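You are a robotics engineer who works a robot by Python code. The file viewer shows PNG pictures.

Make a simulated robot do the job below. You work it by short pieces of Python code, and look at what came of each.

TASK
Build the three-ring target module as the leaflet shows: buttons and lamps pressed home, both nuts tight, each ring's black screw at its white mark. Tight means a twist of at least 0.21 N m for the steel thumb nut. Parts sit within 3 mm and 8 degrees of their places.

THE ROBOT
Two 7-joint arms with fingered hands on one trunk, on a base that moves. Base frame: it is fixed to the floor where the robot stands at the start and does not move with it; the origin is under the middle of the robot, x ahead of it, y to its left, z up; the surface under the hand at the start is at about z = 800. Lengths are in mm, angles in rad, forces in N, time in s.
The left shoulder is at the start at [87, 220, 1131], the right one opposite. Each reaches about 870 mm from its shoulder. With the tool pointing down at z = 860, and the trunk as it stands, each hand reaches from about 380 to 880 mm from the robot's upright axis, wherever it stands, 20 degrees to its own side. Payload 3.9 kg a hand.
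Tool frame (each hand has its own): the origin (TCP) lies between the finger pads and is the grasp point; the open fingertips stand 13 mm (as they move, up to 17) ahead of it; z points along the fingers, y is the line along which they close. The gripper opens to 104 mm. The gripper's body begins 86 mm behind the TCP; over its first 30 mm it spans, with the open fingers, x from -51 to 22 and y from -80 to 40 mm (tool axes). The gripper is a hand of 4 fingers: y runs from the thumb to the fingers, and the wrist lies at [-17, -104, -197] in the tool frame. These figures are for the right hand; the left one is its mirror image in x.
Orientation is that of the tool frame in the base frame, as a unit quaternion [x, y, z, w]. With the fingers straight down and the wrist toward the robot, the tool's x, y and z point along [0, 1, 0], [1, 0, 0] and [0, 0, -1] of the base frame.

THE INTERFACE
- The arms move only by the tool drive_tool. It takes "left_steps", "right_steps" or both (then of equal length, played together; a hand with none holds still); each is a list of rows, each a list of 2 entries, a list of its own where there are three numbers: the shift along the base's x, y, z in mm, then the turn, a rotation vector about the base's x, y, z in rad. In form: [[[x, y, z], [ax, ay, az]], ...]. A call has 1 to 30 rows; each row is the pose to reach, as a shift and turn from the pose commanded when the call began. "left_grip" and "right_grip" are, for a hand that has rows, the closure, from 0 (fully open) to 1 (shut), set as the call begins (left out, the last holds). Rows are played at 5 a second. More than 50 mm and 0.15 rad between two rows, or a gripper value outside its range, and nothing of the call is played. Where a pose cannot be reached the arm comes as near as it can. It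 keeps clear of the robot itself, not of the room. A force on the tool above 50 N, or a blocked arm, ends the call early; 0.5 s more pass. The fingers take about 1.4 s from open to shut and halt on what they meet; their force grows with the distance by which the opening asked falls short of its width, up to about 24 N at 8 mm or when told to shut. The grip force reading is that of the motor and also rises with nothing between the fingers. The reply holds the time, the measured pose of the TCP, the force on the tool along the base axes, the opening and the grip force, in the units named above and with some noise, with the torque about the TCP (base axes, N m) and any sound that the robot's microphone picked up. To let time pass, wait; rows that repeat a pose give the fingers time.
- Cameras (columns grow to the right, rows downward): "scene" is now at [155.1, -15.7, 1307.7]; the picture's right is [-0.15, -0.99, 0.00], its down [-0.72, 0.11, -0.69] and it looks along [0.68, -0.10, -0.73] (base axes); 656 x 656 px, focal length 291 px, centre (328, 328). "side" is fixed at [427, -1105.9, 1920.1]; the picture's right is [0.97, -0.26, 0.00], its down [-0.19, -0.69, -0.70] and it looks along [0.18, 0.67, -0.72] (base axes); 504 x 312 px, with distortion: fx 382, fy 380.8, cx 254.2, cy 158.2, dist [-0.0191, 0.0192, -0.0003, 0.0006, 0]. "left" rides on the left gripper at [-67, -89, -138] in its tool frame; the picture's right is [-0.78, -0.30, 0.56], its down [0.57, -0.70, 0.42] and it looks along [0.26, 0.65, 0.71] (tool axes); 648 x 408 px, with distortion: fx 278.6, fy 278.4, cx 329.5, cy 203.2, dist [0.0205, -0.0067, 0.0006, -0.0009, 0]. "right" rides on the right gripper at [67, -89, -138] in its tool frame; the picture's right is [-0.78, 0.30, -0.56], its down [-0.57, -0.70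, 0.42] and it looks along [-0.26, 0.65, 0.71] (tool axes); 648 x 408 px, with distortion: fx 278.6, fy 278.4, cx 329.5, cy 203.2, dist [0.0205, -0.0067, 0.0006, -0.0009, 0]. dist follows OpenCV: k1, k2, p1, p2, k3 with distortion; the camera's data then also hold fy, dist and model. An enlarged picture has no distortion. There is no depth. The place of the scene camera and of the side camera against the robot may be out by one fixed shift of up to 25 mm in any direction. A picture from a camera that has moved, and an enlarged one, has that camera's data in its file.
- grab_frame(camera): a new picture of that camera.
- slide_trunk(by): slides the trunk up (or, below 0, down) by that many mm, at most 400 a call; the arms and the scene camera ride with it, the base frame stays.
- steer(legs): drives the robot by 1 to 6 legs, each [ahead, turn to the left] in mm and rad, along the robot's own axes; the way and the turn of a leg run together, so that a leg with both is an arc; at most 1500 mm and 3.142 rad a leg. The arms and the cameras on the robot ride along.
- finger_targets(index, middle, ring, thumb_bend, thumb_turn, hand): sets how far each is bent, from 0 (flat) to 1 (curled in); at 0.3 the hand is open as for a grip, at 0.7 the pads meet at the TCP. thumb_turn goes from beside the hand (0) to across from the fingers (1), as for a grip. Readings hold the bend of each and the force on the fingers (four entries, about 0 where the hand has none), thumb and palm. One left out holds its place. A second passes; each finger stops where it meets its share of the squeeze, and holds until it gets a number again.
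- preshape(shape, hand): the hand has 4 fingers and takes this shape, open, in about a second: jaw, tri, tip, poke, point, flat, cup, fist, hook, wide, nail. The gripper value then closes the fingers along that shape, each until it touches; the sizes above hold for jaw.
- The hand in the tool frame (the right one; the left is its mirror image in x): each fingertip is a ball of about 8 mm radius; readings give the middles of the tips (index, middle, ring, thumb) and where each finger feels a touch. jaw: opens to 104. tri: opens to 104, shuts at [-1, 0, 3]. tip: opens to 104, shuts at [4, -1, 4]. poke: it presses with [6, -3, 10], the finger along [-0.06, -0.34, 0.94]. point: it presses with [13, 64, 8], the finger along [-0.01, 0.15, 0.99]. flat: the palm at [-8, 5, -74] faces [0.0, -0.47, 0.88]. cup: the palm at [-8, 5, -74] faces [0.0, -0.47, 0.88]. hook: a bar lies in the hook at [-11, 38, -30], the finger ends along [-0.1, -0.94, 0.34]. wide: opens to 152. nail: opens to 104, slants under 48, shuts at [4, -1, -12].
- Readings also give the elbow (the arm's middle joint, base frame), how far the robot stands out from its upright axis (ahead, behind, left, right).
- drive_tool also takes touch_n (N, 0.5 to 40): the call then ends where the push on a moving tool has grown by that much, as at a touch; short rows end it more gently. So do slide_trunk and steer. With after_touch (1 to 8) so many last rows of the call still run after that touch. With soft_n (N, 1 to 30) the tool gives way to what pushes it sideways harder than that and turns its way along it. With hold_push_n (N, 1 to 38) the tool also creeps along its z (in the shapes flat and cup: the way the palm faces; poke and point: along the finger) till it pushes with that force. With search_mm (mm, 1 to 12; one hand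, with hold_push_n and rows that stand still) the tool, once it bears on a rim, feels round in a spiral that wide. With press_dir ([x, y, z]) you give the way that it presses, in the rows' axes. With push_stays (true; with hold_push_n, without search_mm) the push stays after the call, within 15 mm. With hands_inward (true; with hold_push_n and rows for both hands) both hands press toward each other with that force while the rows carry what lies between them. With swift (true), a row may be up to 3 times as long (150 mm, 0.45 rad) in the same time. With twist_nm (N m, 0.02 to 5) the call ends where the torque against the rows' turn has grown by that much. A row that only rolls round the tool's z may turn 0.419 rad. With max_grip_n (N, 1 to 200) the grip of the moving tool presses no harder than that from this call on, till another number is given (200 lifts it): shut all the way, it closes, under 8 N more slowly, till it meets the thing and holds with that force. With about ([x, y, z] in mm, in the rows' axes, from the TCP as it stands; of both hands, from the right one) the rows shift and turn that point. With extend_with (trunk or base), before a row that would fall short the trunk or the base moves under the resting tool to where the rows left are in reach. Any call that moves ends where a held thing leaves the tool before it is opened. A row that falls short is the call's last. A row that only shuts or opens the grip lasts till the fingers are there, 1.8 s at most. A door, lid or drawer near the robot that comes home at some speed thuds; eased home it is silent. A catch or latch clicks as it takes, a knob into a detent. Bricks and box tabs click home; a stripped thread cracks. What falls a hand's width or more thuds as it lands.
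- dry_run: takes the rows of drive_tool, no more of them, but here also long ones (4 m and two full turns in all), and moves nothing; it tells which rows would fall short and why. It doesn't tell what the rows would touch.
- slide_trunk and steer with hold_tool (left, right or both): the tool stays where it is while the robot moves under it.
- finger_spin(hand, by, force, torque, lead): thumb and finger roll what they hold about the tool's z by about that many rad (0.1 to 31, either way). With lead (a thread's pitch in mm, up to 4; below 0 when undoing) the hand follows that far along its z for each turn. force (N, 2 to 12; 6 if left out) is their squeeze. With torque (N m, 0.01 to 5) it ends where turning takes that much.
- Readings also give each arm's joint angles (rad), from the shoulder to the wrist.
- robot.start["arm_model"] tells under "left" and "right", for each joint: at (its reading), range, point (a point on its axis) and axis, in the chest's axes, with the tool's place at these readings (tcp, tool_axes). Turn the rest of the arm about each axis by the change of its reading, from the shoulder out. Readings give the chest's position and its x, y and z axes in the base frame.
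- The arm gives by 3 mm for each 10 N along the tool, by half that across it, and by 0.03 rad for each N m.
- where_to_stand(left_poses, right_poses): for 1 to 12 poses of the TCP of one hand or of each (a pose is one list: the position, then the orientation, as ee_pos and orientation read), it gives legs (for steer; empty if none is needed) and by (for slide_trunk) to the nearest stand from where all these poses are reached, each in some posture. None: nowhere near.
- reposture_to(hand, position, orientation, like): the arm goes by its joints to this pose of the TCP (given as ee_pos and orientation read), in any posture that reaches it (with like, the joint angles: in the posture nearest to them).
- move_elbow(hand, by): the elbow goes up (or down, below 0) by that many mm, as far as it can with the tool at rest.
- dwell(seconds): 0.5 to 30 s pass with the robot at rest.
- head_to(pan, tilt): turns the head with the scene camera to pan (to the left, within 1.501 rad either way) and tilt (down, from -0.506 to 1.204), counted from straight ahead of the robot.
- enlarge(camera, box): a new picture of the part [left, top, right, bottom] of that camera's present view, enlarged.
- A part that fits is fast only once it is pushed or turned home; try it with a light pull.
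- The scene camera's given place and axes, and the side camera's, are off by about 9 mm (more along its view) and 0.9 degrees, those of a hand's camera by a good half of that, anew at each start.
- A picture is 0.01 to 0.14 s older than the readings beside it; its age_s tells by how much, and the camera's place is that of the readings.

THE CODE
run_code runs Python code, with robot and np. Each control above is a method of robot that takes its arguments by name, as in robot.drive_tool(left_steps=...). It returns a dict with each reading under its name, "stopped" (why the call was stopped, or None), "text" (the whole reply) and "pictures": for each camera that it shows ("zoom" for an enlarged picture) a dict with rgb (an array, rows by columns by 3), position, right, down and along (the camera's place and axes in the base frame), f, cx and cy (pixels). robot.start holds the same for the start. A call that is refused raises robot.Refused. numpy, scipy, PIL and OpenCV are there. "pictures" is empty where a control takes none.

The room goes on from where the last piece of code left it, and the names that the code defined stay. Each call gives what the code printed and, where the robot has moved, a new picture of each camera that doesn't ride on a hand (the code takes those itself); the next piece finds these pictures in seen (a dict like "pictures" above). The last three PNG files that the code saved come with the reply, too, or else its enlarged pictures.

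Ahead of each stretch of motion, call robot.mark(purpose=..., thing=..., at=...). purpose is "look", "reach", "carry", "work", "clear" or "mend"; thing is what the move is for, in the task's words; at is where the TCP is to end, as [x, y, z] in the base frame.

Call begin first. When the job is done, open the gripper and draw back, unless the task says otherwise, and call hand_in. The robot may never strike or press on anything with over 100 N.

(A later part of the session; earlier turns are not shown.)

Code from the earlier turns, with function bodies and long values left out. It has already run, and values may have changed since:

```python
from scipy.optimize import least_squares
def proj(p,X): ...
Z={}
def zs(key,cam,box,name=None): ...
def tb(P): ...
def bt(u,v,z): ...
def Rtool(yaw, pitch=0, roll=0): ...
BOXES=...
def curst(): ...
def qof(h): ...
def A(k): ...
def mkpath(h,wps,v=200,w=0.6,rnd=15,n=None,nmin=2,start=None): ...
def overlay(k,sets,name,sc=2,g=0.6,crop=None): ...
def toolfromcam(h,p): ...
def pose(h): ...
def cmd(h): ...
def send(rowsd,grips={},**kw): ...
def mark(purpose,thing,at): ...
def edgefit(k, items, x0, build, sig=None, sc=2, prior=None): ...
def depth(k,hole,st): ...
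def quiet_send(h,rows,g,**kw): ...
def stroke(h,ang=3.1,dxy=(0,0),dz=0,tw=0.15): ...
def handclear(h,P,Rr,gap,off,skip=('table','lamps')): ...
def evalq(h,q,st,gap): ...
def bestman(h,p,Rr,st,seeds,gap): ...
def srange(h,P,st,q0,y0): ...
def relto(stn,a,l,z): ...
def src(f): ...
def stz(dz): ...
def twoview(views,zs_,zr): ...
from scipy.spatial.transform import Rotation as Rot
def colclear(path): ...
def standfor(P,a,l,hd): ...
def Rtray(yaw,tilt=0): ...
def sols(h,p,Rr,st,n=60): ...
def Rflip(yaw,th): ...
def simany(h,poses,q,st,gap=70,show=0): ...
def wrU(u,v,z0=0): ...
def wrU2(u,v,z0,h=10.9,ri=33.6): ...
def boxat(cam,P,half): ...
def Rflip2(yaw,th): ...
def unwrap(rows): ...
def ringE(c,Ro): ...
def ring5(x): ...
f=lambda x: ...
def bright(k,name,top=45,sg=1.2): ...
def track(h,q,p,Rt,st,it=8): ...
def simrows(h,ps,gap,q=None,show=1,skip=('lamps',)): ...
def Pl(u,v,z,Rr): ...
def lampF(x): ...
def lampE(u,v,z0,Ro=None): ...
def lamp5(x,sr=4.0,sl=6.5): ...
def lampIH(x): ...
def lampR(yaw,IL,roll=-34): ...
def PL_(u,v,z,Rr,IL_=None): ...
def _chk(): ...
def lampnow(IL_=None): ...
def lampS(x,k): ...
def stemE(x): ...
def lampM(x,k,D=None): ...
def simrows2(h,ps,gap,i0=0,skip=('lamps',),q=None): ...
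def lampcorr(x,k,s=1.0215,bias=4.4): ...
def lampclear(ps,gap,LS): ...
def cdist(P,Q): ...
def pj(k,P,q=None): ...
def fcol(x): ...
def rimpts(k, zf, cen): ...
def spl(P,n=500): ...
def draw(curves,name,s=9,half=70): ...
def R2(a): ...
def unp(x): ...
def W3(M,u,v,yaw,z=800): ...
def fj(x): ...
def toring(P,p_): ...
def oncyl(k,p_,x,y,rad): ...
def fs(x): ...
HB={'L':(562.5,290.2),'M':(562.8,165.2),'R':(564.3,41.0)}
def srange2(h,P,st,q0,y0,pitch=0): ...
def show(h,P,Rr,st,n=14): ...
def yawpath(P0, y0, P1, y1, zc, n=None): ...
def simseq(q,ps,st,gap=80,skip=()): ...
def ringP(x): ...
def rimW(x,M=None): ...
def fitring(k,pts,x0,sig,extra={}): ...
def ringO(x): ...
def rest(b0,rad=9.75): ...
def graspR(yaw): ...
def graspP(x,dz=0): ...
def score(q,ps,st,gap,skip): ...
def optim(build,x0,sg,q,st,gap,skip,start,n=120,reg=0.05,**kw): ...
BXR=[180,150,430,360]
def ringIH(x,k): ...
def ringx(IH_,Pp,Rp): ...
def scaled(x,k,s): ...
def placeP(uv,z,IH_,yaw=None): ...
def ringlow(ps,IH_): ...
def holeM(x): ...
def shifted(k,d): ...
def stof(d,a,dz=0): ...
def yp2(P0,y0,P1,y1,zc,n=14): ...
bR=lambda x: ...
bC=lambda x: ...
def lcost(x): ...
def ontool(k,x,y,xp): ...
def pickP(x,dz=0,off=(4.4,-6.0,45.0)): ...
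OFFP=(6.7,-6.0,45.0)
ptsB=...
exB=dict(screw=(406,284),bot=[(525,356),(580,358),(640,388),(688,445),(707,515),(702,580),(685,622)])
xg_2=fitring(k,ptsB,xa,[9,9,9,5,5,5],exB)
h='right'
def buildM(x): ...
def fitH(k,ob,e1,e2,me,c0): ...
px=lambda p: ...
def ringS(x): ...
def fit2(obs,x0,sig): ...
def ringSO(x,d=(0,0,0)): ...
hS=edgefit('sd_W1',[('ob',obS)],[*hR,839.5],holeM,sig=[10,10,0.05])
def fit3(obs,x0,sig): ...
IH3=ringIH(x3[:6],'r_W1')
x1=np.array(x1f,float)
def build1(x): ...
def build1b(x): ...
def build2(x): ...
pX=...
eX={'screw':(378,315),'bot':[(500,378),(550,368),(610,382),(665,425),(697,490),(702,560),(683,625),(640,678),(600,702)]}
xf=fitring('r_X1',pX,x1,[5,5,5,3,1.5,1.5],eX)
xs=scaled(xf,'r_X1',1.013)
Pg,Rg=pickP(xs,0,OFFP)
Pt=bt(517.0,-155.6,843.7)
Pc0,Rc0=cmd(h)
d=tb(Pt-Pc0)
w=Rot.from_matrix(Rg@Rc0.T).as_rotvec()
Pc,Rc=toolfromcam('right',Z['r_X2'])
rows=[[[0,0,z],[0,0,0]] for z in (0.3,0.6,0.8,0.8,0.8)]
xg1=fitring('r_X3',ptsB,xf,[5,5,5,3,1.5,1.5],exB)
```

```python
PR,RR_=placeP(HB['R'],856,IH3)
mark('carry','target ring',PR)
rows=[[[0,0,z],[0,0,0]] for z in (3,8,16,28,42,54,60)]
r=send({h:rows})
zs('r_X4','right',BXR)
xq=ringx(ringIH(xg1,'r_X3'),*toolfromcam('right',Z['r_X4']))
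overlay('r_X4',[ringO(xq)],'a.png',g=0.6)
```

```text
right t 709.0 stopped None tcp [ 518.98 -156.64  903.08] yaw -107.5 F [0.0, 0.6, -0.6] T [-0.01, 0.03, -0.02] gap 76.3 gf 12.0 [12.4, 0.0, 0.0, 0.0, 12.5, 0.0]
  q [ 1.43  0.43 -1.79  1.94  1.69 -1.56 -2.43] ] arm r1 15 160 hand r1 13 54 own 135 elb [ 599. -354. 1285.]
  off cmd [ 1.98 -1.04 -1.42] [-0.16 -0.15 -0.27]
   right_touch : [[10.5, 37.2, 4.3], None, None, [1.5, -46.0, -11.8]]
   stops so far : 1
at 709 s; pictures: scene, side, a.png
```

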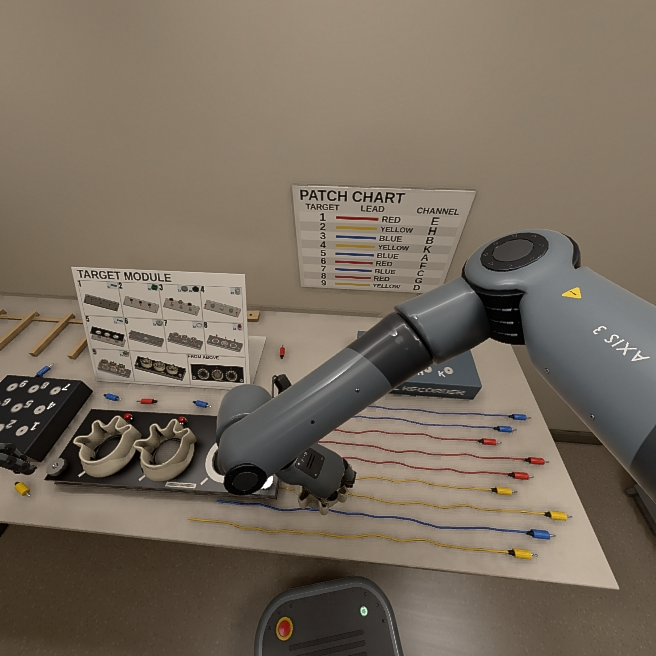

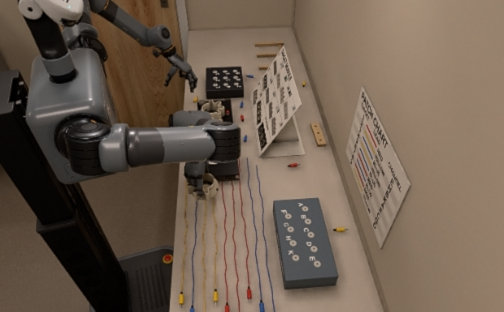

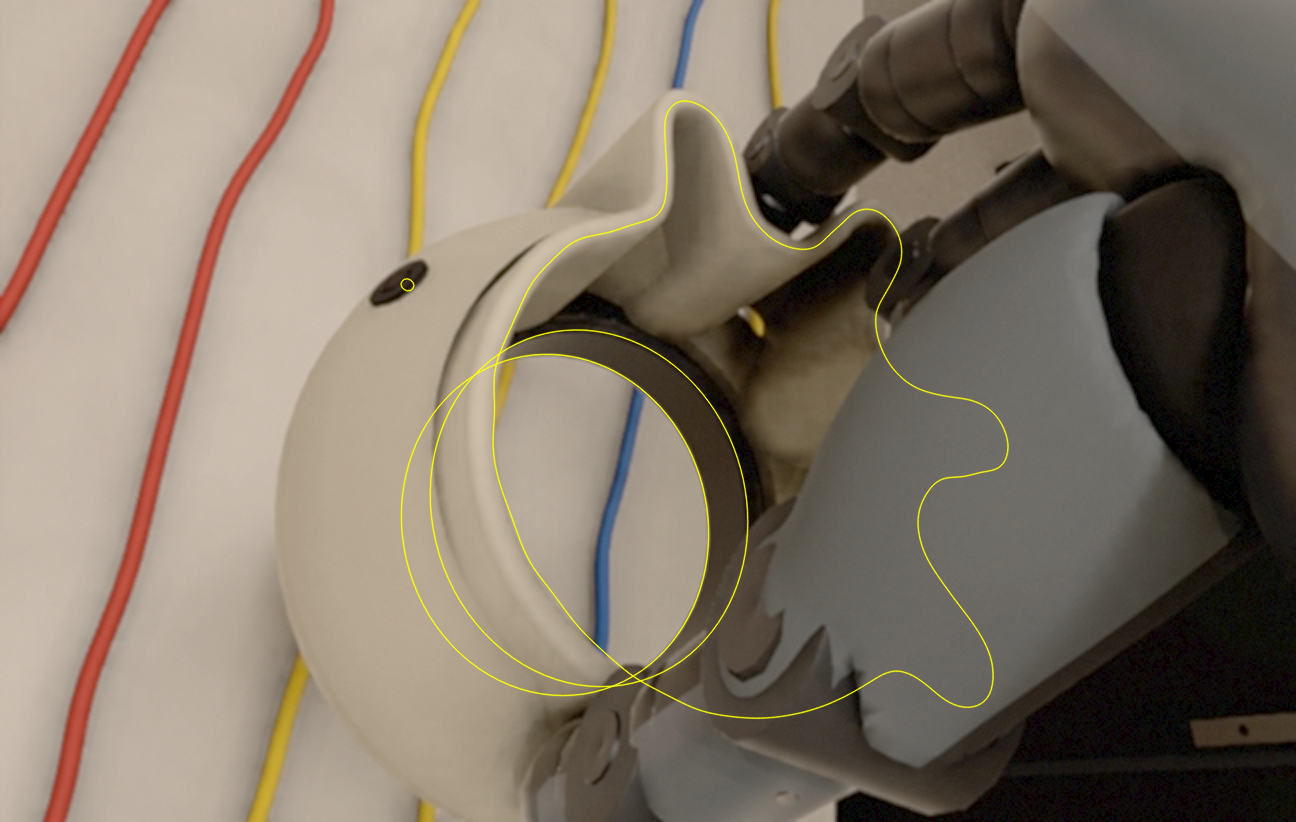

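```python
pX4=[(600,665),(555,620),(515,560),(488,485),(481,420),(490,355),(515,295),(550,252),(590,230),(640,218),(660,195),(662,130),(680,99),(712,118),(732,170),(755,222),(795,250),(830,230),(862,208)]
eX4={'screw':(398,283),'bot':[(520,356),(560,354),(620,374),(672,420),(703,485),(708,555),(692,615),(660,660)]}
xq4=fitring('r_X4',pX4,xq,[5,5,5,3,1.5,1.5],eX4)
IH1=ringIH(scaled(xq4,'r_X4',1.007),'r_X4');print(IH1[0],IH3[0])
PR,RR_=placeP(HB['R'],854,IH1,yaw=-3.5);print(tb(PR))
BOXES.pop('r1',None)
st=curst();q0=qof(h)
def build2(x):
    return [(bt(x[0],x[1],x[2]),Rtool(x[3],x[4],x[5])),(bt(x[6],x[7],x[8]),Rtool(x[9],x[10],x[11])),(PR+[0,-8,16],RR_),(PR,RR_)]
xc,qc=optim(build2,[515,-120,929,196,6,0, 543,-45,932,132,7,-3],[15,15,3,6,2,2]*2,q0,st,78,('btn',),cmd(h),n=80,v=170,w=0.7,rnd=15)
rows2,ps2=mkpath(h,build2(xc),v=170,w=0.7,rnd=15,start=cmd(h));rows2=unwrap(rows2);print(len(rows2))
SKIPR=('lamps',);print(ringlow(ps2,IH1))
print([round(np.degrees(np.arccos((R_@IH1[1])[2,2]))) for p_,R_ in ps2])
r=robot.dry_run(right_steps=rows2);print(r['text'][:100])
overlay('r_X4',[ringO(xq4)],'a.png',g=0.6)
```

```text
rms px 1.6 [ 528.43 -149.91  862.04 -169.51    1.22    0.17]
[ 6.45 -7.12 42.65] [ 5.29 -5.29 45.16]
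[572.52  45.16 896.43]
start {'dq': np.float64(0.22), 'sum': np.float64(8.3), 'm': np.float64(0.45), 'c': 22, 'own': 140, 'e': np.float64(0.0)}
best {'dq': np.float64(0.2), 'sum': np.float64(8.2), 'm': np.float64(0.45), 'c': 22, 'own': 140, 'e': np.float64(0.0)} [ 521. -122.  928.  196.    7.    0.  537.  -45.  933.  128.    9.   -3.] [ 0.92  0.4  -1.52  1.76  0.38 -0.97  1.03]
27
[(34, 'nutR'), (34, 'nutR'), (34, 'nutR'), (35, 'nutR'), (36, 'nutR'), (38, 'nutR'), (40, 'nutR'), (41, 'nutR'), (40, 'nutR'), (36, 'nutR'), (33, 'nutR'), (31, 'nutR'), (30, 'nutR'), (30, 'nutR'), (30, 'nutR'), (30, 'nutR'), (29, 'nutR'), (28, 'nutR'), (26, 'nutR'), (25, 'nutR'), (23, 'nutR'), (22, 'nutR'), (21, 'nutR'), (22, 'btn'), (20, 'btn'), (12, 'btn'), (3, 'btn')]
[2, 2, 3, 3, 4, 5, 6, 6, 7, 7, 7, 8, 8, 8, 8, 8, 8, 7, 6, 6, 5, 4, 3, 2, 1, 0, 0]
every row is in reach
right fingertips at the last pose, as now bent (base frame): [[592.0, -5.0, 89
at 709 s; pictures: scene, side, a.png
```

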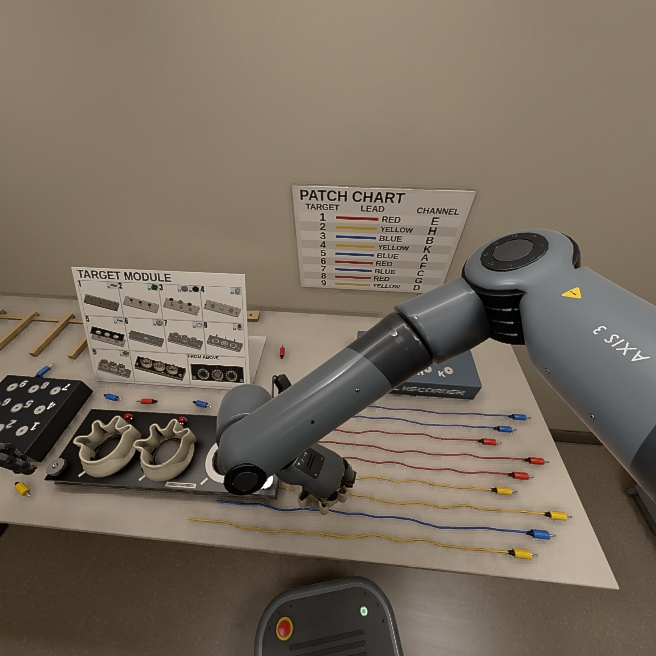

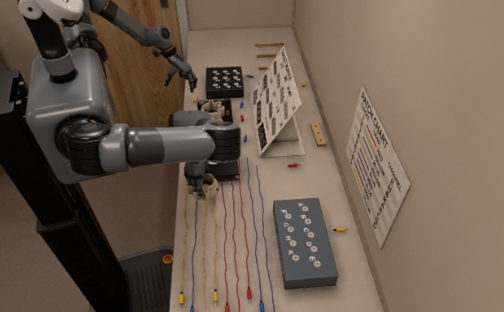

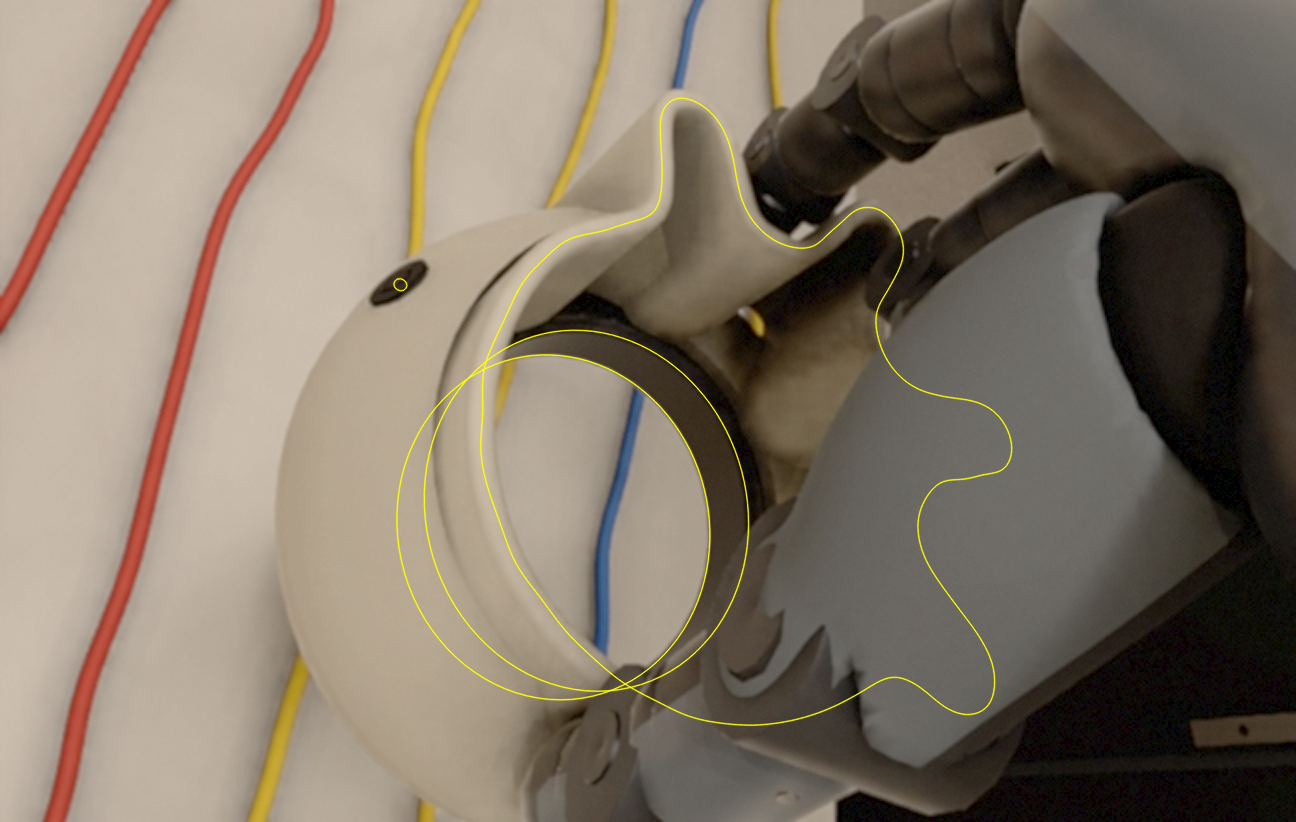

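```python
zs('l_X4','left',[480,0,640,100])
PR,RR_=placeP((562.4,40.8),854,IH1,yaw=-3.5)
def build2(x):
    return [(bt(x[0],x[1],x[2]),Rtool(x[3],x[4],x[5])),(bt(x[6],x[7],x[8]),Rtool(x[9],x[10],x[11])),(PR+[0,-5,17],RR_),(PR,RR_)]
rows2,ps2=mkpath(h,build2(xc),v=150,w=0.7,rnd=12,start=cmd(h));rows2=unwrap(rows2);rows2.append(rows2[-1]);print(len(rows2),ringlow(ps2,IH1)[-6:])
mark('carry','target ring',PR)
r=send({h:rows2})
zs('r_Y1','right',[165,165,385,365]);zs('l_Y1','left',[480,0,640,100])
uv=proj(seen['side'],bt(562,41,860)[None])[0];bs=[int(uv[0])-32,int(uv[1])-26,int(uv[0])+28,int(uv[1])+14];zs('sd_Y1','side',bs)
xh=ringx(IH1,*toolfromcam('right',Z['r_Y1']));print(xh)
overlay('r_Y1',[],'a.png',g=0.5);overlay('l_Y1',[],'b.png',g=0.5);overlay('sd_Y1',[],'c.png',g=0.7)
```

```text
28 [(23, 'nutR'), (22, 'nutR'), (22, 'btn'), (21, 'btn'), (12, 'btn'), (3, 'btn')]
right t 714.7 stopped None tcp [573.52  43.86 895.59] yaw 58.3 F [0.6, 0.0, -1.3] T [-0.03, 0.03, 0.02] gap 76.7 gf 12.5 [11.9, 0.0, 0.0, 0.0, 11.9, 0.0]
  q [ 0.91  0.4  -1.5   1.77  0.39 -0.98  1.02] rm nutR 15 152 hand tM 13 29 own 143 elb [ 546. -398. 1146.]
  off cmd [ 1.04 -0.06 -0.83] [-0.2   0.03 -0.21]
   right_touch : [[10.8, 36.7, 3.3], None, None, [1.7, -46.0, -12.4]]
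   stops so far : 1
[563.43  40.63 853.18  -3.71  -0.21  -0.  ]
at 715 s; pictures: scene, side, a.png, b.png, c.png
```

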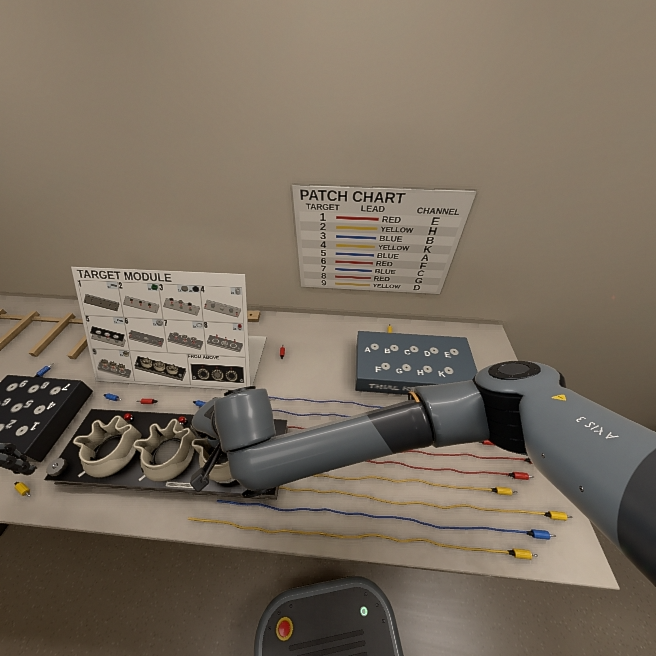

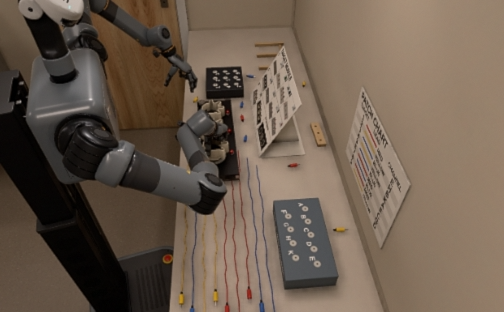

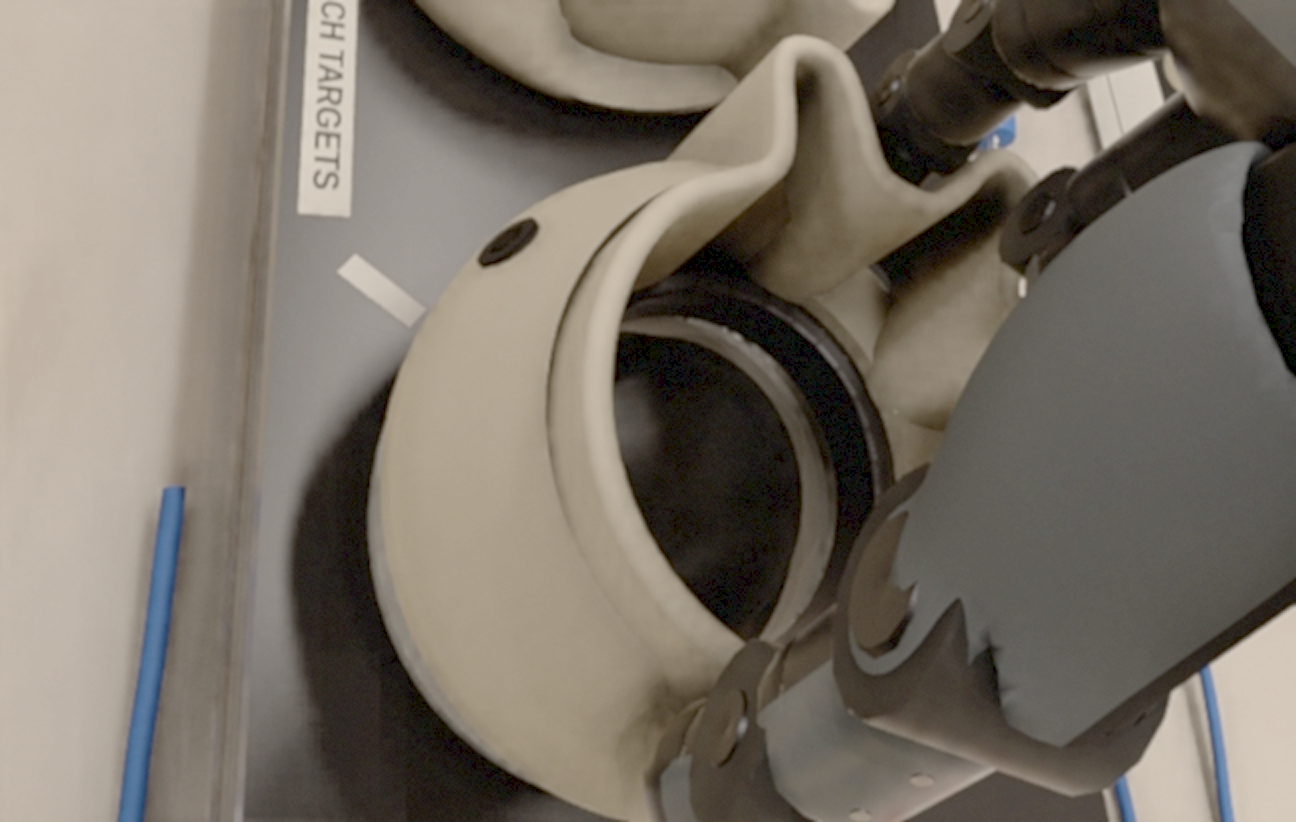

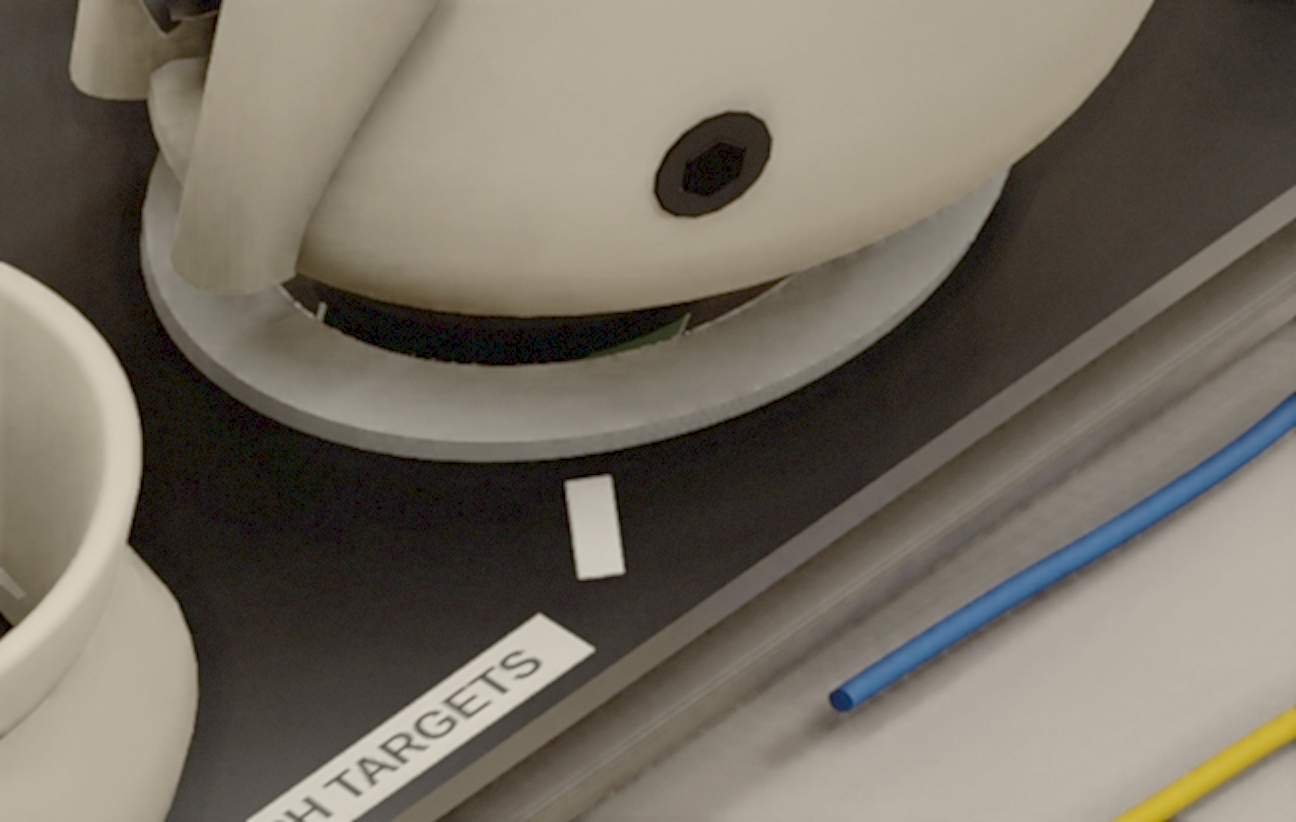

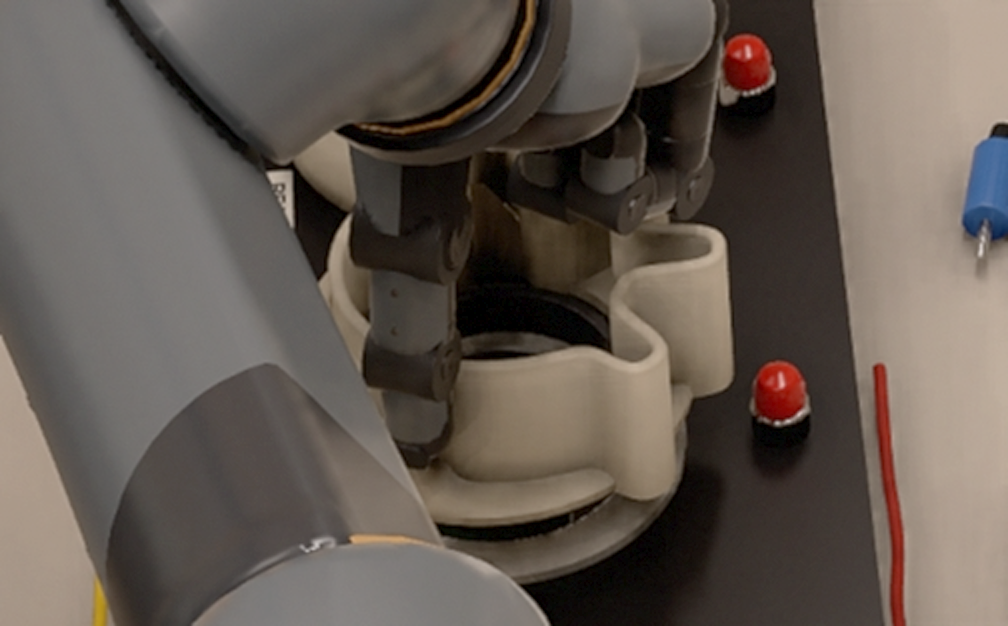

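```python
pY=[(735,645),(690,607),(650,555),(617,490),(598,420),(597,350),(610,290),(640,232),(682,194),(735,180),(772,165),(785,130),(785,80),(803,45),(836,62),(858,122),(885,177),(925,208),(965,182),(1002,161)]
bY=[(630,319),(665,316),(710,321),(760,345),(808,393),(832,460),(834,525),(815,590)]
itR=[('ob',[(383,430),(370,490),(369,545),(381,600),(408,665),(450,725),(497,765)]),('ml',[(337,271),(410,327)]),('mr',[(356,254),(426,311)]),('me',[(346,262.5)])]
gR=edgefit('r_Y1',itR,[562.4,41,839.5],holeM,sig=[10,10,0.05]);print('R',gR)
gRm=edgefit('r_Y1',itR[1:],[562.4,41,839.5],holeM,sig=[10,10,0.05]);print('Rm',gRm)
itL=[('ob',[(141,245),(155,310),(200,372),(280,422),(380,452),(480,462),(600,453),(720,422),(850,360),(940,287),(990,220)]),('mr',[(565,481),(578,580)]),('ml',[(610,475),(624,575)]),('me',[(601,578)])]
gL=edgefit('l_Y1',itL,[562.4,41,839.5],holeM,sig=[10,10,0.05]);print('L',gL)
gS=edgefit('sd_Y1',[('ob',[(525,585),(580,570),(630,543),(668,505),(686,455)])],[560,43,839.5],holeM,sig=[10,10,0.05]);print('S',gS,hS)
qL=shifted('l_Y1',gL[:2]-gR[:2]);qS=shifted('sd_Y1',gS[:2]-gR[:2])
pS=[(340,245),(337,280),(352,315),(470,365),(530,362),(580,353),(622,365),(650,360),(657,340),(630,315),(618,295),(630,272),(675,266),(712,258),(716,235),(690,228),(645,228)]
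def fit3(obs,x0,sig):
    def f(x):
        rim,sc_,bot=ringS(x);r=[(x-x0)/np.array(sig)]
        for k,q,pts,scw,b,sg in obs:
            if pts is not None: r.append(cdist(np.array(pts,float),pj(k,rim,q))/sg)
            if scw is not None: r.append((pj(k,sc_,q)[0]-scw)/(sg*1.2))
            if b is not None: r.append(cdist(np.array(b,float),pj(k,bot,q))/2.0)
        return np.concatenate(r)
    s=least_squares(f,np.array(x0,float),loss='soft_l1');print('cost %.1f'%s.cost,s.x[:6],'%.4f'%s.x[6]);return s.x
oR=('r_Y1',A('r_Y1'),pY,(508,242),bY,2.5);oL=('l_Y1',qL,None,(713,164),None,4);oS=('sd_Y1',qS,pS,None,None,1.5)
for ob,sg in (([oR],0.001),([oR,oL],0.03),([oR,oS],0.03),([oR,oL,oS],0.03)):
    x5=fit3(ob,np.r_[xh,1.007],[5,5,5,3,2,2,sg]);print('  rel',x5[:2]-gR[:2])
overlay('r_Y1',[ringSO(x5),list(holeM(gR).values())],'a.png',g=0.5)
overlay('sd_Y1',[ringSO(x5,(*(gS[:2]-gR[:2]),0)),[holeM(gS)['ob']]],'b.png',g=0.7)
```

```text
rms px 1.63
R [562.24  40.35 839.52]
rms px 0.58
Rm [562.04  40.73 839.5 ]
rms px 2.40
L [562.42  39.25 839.54]
rms px 0.29
S [560.55  42.77 839.5 ] [560.19 167.81 839.5 ]
cost 7.7 [564.39  40.5  851.73  -4.15  -0.7   -0.36] 1.0070
  rel [2.15 0.15]
cost 7.9 [563.29  40.04 853.93  -4.03  -0.69  -0.3 ] 0.9960
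  rel [ 1.05 -0.31]
cost 15.8 [563.72  40.26 852.57  -4.53  -0.72  -0.2 ] 1.0035
  rel [ 1.48 -0.09]
cost 17.6 [563.25  40.01 853.12  -4.21  -0.59   0.12] 1.0035
  rel [ 1.01 -0.34]
at 715 s; pictures: a.png, b.png
```

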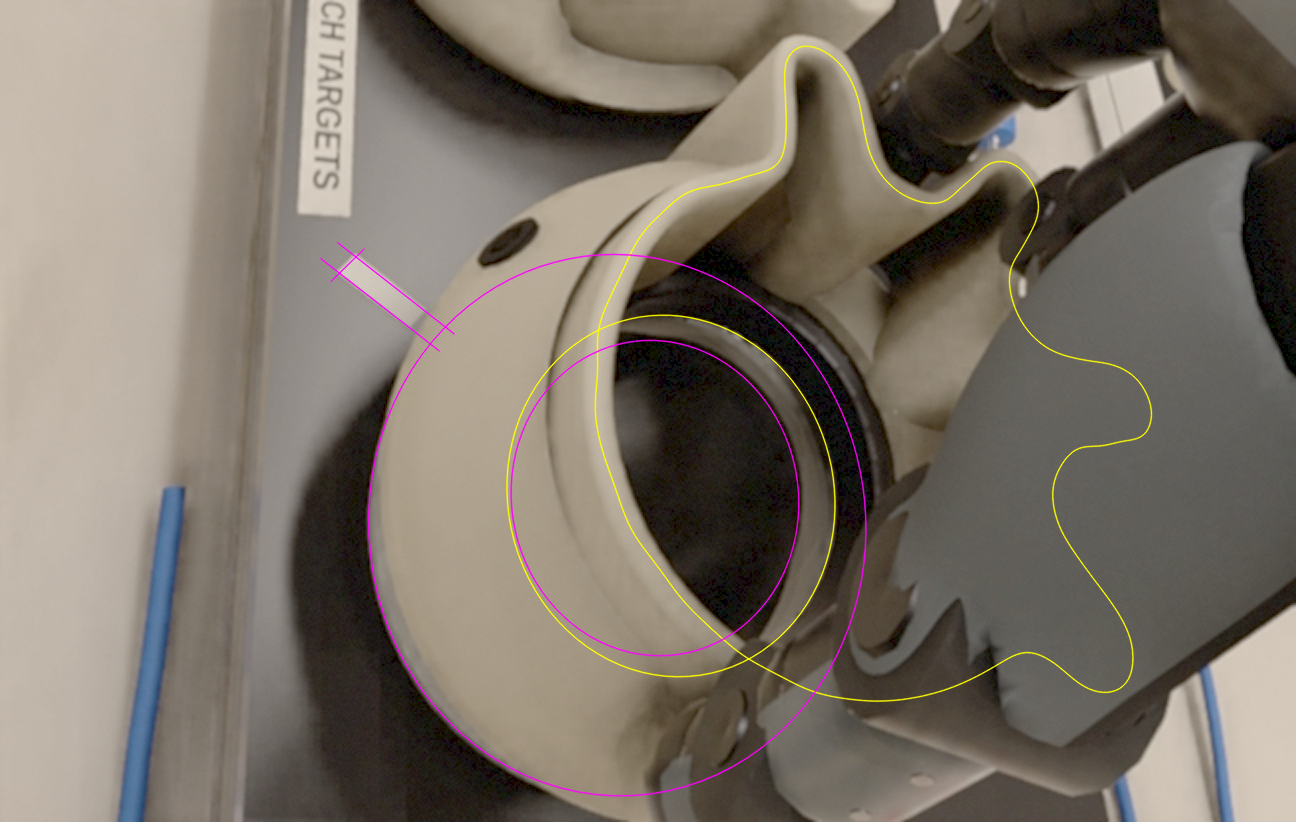

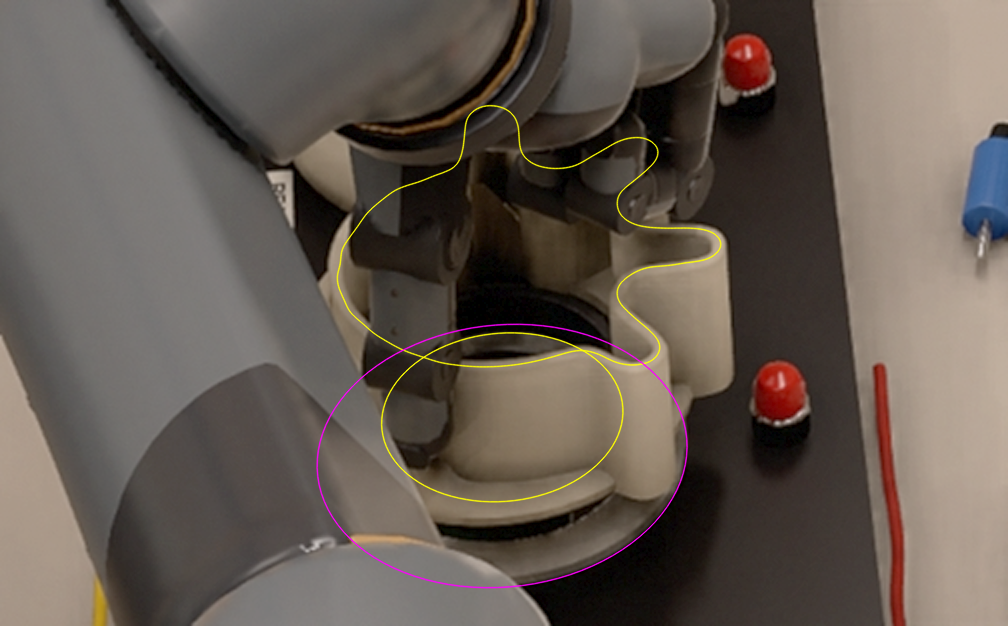

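```python
dxy=(-1.0,0.2)
rows=[[[float(a) for a in bt(*dxy,z)],[0,0,0]] for z in (-2,-5,-8,-11,-15,-19,-22,-24.5)]
p0=pose(h)[0]
mark('carry','target ring',p0+bt(*dxy,-21.7))
r=send({h:rows},touch_n=3.5)
print(tb(pose(h)[0]-p0))
zs('r_Y2','right',[165,165,385,365]);zs('l_Y2','left',[480,0,640,100]);zs('sd_Y2','side',bs)
overlay('r_Y2',[],'a.png',g=0.5);overlay('l_Y2',[],'b.png',g=0.5);overlay('sd_Y2',[],'c.png',g=0.7)
```

```text
right t 717.0 stopped stopped in row 8 (right hand): the force on the tool changed by as much as was asked; the commanded pose now lies on the row's line, as far along as the tool got tcp [571.93  43.15 873.94] yaw 58.5 F [-0.3, 0.8, 1.9] T [0.06, -0.03, -0.04] gap 72.8 gf 12.0 [12.3, 0.1, 0.1, 0.0, 11.8, 0.0]
  q [ 0.88  0.38 -1.53  1.71  0.35 -0.93  1.03] rm nutR 15 130 hand tM 13 18 own 138 elb [ 540. -395. 1140.]
   right_touch : [[10.4, 37.1, 3.8], None, None, [0.8, -46.0, -1.5]]
   stops so far : 1
[ -1.59  -0.71 -21.65]
at 717 s; pictures: scene, side, a.png, b.png, c.png
```

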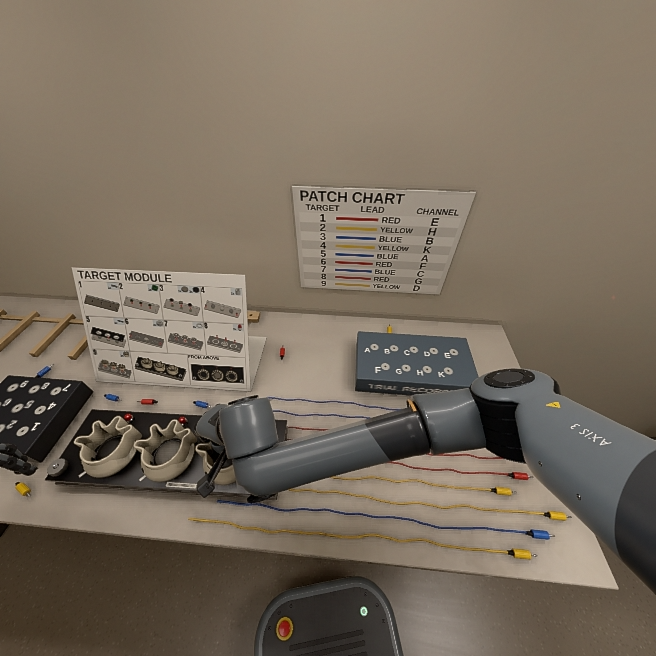

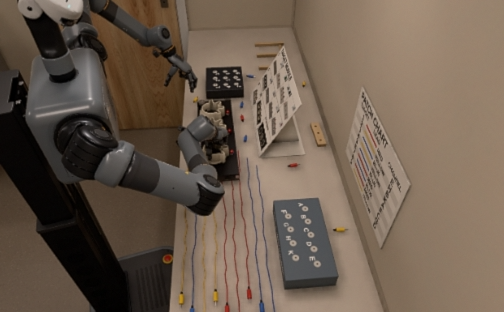

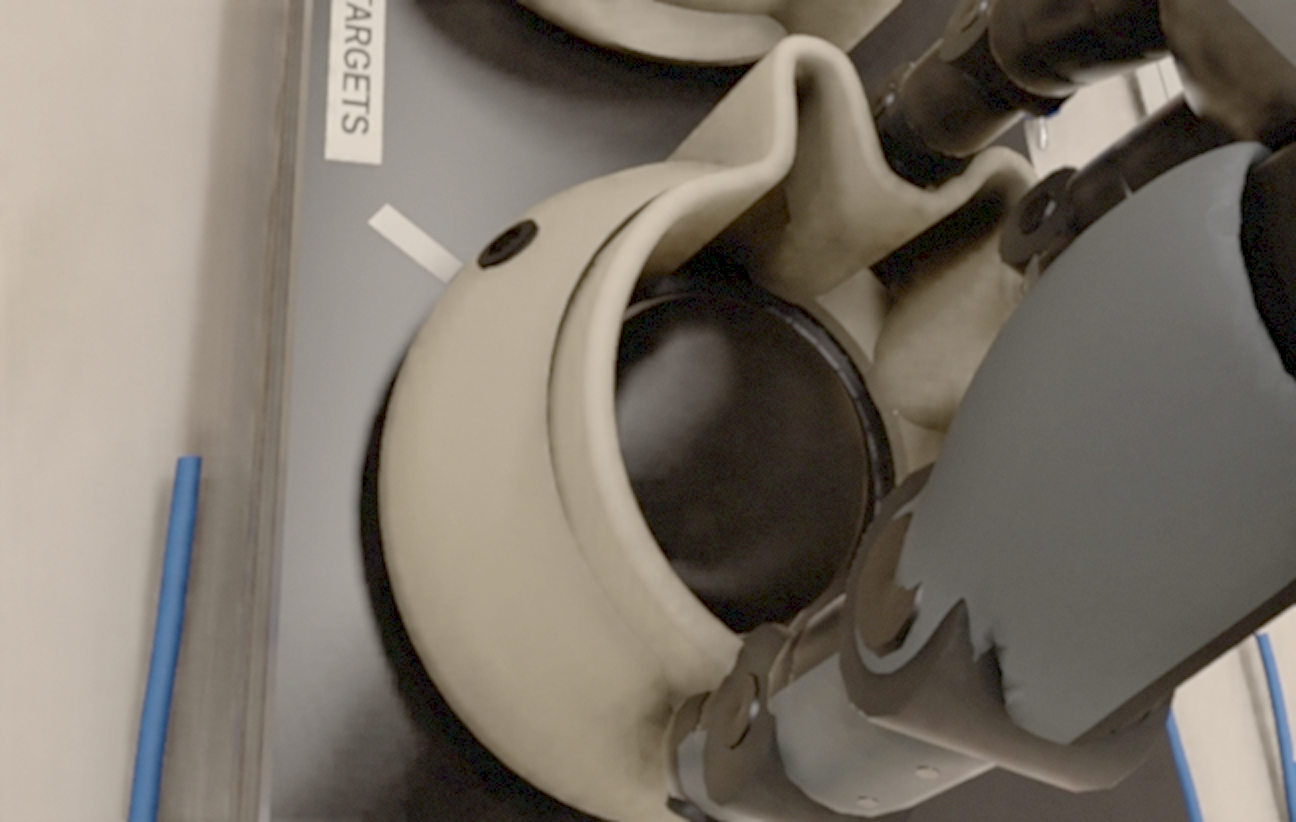

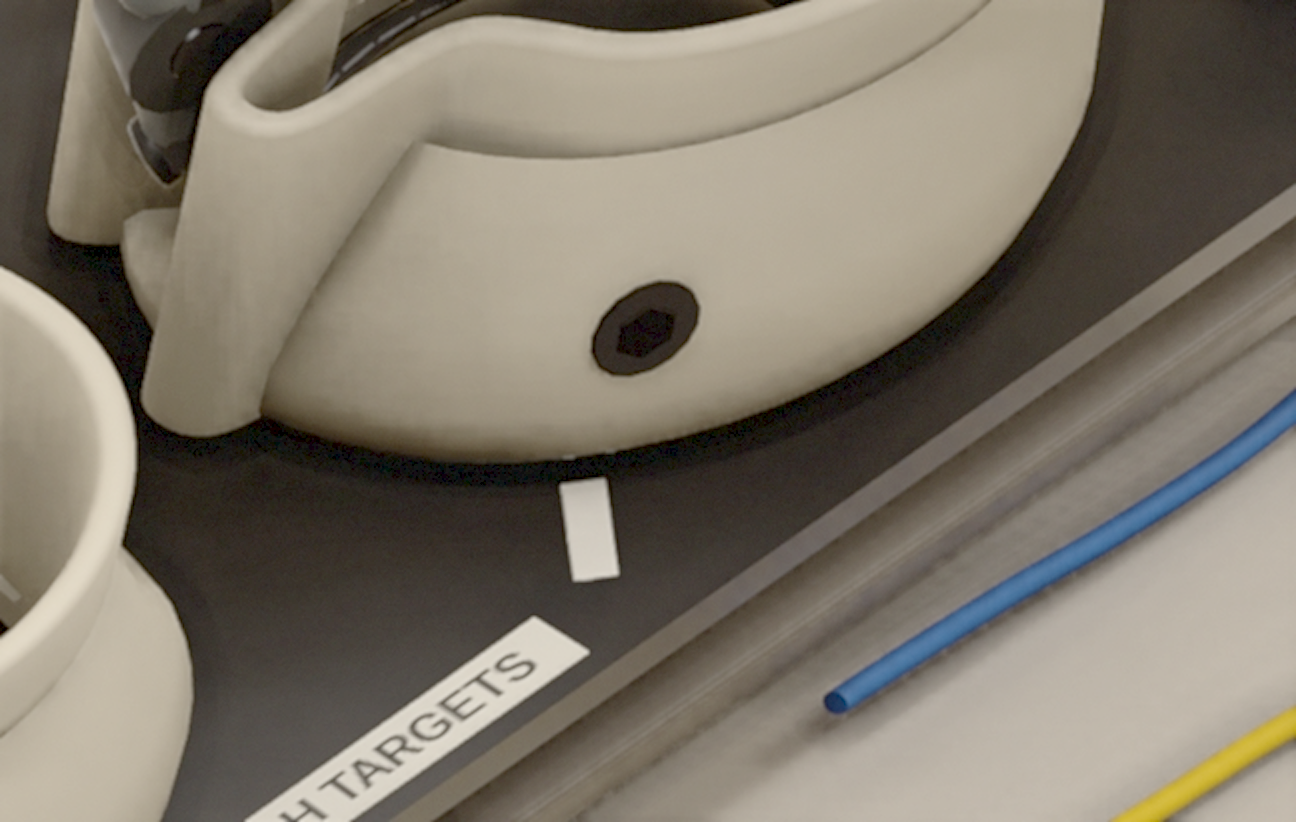

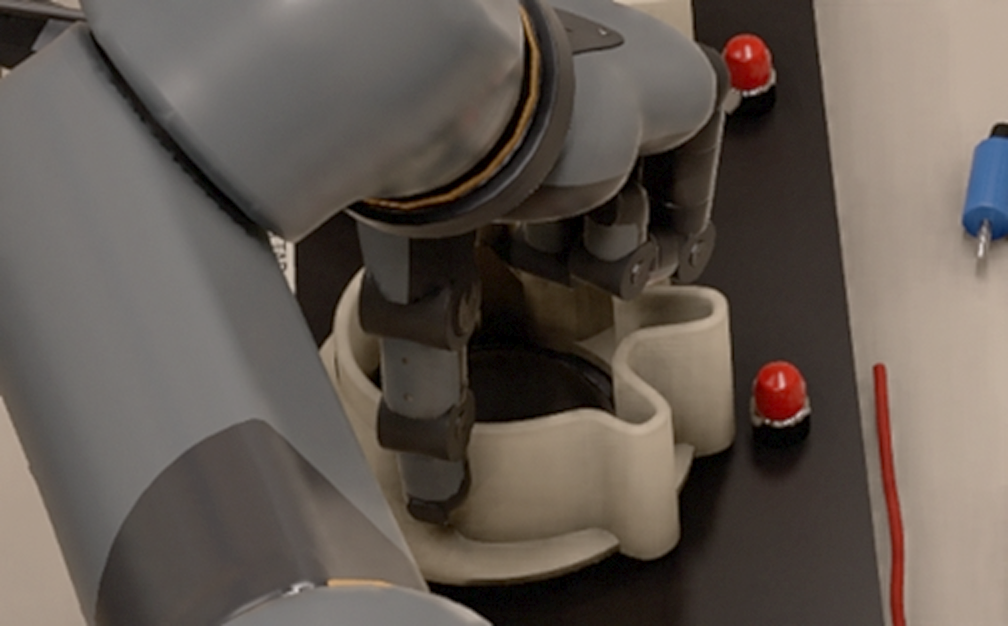

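```python
BOXES['tR']=((508,-12,700),(622,101,887))
P0,R0c=cmd(h);st=curst();q0=qof(h)
Pe=bt(440,-200,985);Re=Rtool(35,5,0)
rowsA=[[[0,0,z],[0,0,0]] for z in (0.3,0.6,1.0,2.0)]
rowsB,psB=mkpath(h,[(P0+[0,0,52],R0c),(P0+bt(-25,-50,80),Rtool(54,3,0)),(Pe,Re)],v=170,w=0.6,rnd=12,start=(P0+[0,0,2.0],R0c))
rowsB=[[[p[0],p[1],p[2]+2.0],w] for p,w in rowsB]
print(len(rowsB),[tb(p).round().tolist() for p,_ in psB[:5]],simseq(q0,psB[2:],st,102))
r=robot.dry_run(right_steps=rowsA+rowsB);print(r['text'][:60])
if r['text'].startswith('every row'):
    mark('clear','target ring',Pe)
    r=send({h:rowsA+rowsB},{h:0.0},max_grip_n=200)
    zs('sc_Z1','scene',[35,385,300,520]);overlay('sc_Z1',[],'a.png',g=0.7)
```

```text
12 [[572.0, 43.0, 889.0], [571.0, 42.0, 914.0], [563.0, 26.0, 935.0], [551.0, 0.0, 949.0], [536.0, -27.0, 957.0]] (array([-1.1 , -0.22, -1.11,  2.5 , -0.73, -1.22, -0.28]), {'e': 11.0, 'c': (55, 'tR', 29), 'own': -129.0, 'm': 0.01, 'dq': 0.65})
right hand would fall short: row 14, 15, 16 (row 14: the arm
at 717 s; pictures: scene, side
```

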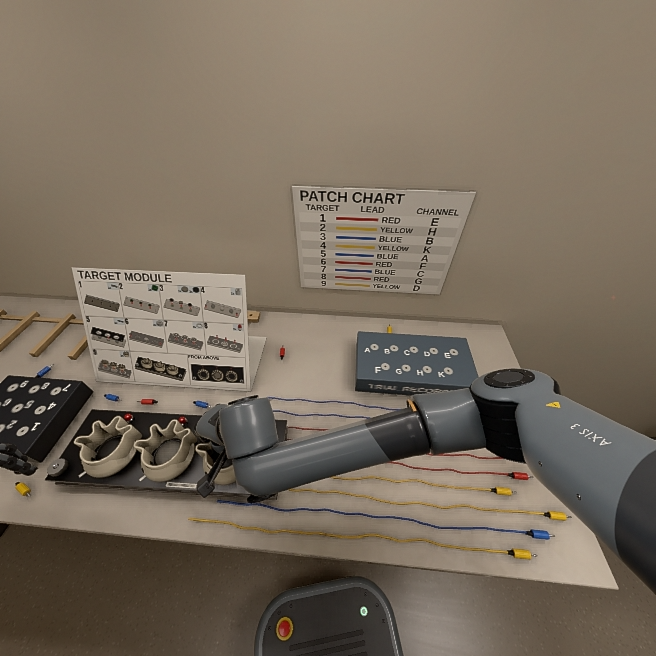

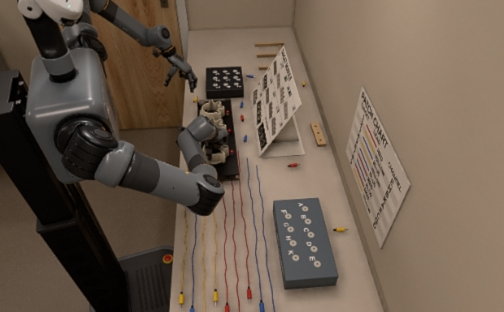

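```python
Pe=bt(555,-150,965);Re=Rtool(85,3,0)
rowsB,psB=mkpath(h,[(P0+[0,0,52],R0c),(P0+bt(-5,-55,78),Rtool(66,3,0)),(Pe,Re)],v=170,w=0.6,rnd=12,start=(P0+[0,0,2.0],R0c))
rowsB=[[[p[0],p[1],p[2]+2.0],w] for p,w in rowsB]
qe,w_=simseq(q0,psB[2:],st,102);print(len(rowsB),[tb(p).round().tolist() for p,_ in psB[:5]],qe,w_)
r=robot.dry_run(right_steps=rowsA+rowsB);print(r['text'][:60])
if r['text'].startswith('every row') and w_['own']>50:
    mark('clear','target ring',Pe)
    r=send({h:rowsA+rowsB},{h:0.0},max_grip_n=200)
    zs('sc_Z1','scene',[35,385,300,520]);overlay('sc_Z1',[],'a.png',g=0.7)
```

```text
10 [[572.0, 43.0, 888.0], [572.0, 43.0, 911.0], [571.0, 29.0, 932.0], [568.0, 2.0, 945.0], [566.0, -26.0, 953.0]] [ 1.01  1.17 -1.55  2.4   0.82 -0.69  0.38] {'e': 0.0, 'c': (53, 'tR', 29), 'own': 124.0, 'm': 0.12, 'dq': 0.19}
every row is in reach
right fingertips at the last pose, as 
right t 721.4 stopped None tcp [ 555.74 -152.14  965.11] yaw 84.6 F [-0.3, 0.1, -0.3] T [0.0, -0.01, -0.03] gap 101.3 gf 0.0 [0.1, 0.1, 0.0, 0.1, 0.1, 0.1]
  q [ 0.99  1.19 -1.55  2.4   0.81 -0.68  0.39] ] arm nutR 15 267 hand nutR 13 125 own 122 elb [ 530. -582. 1273.]
  off cmd [ 0.74 -2.14  0.11] [ 0.27 -0.13 -0.4 ]
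   stops so far : 1
at 721 s; pictures: scene, side, a.png
```

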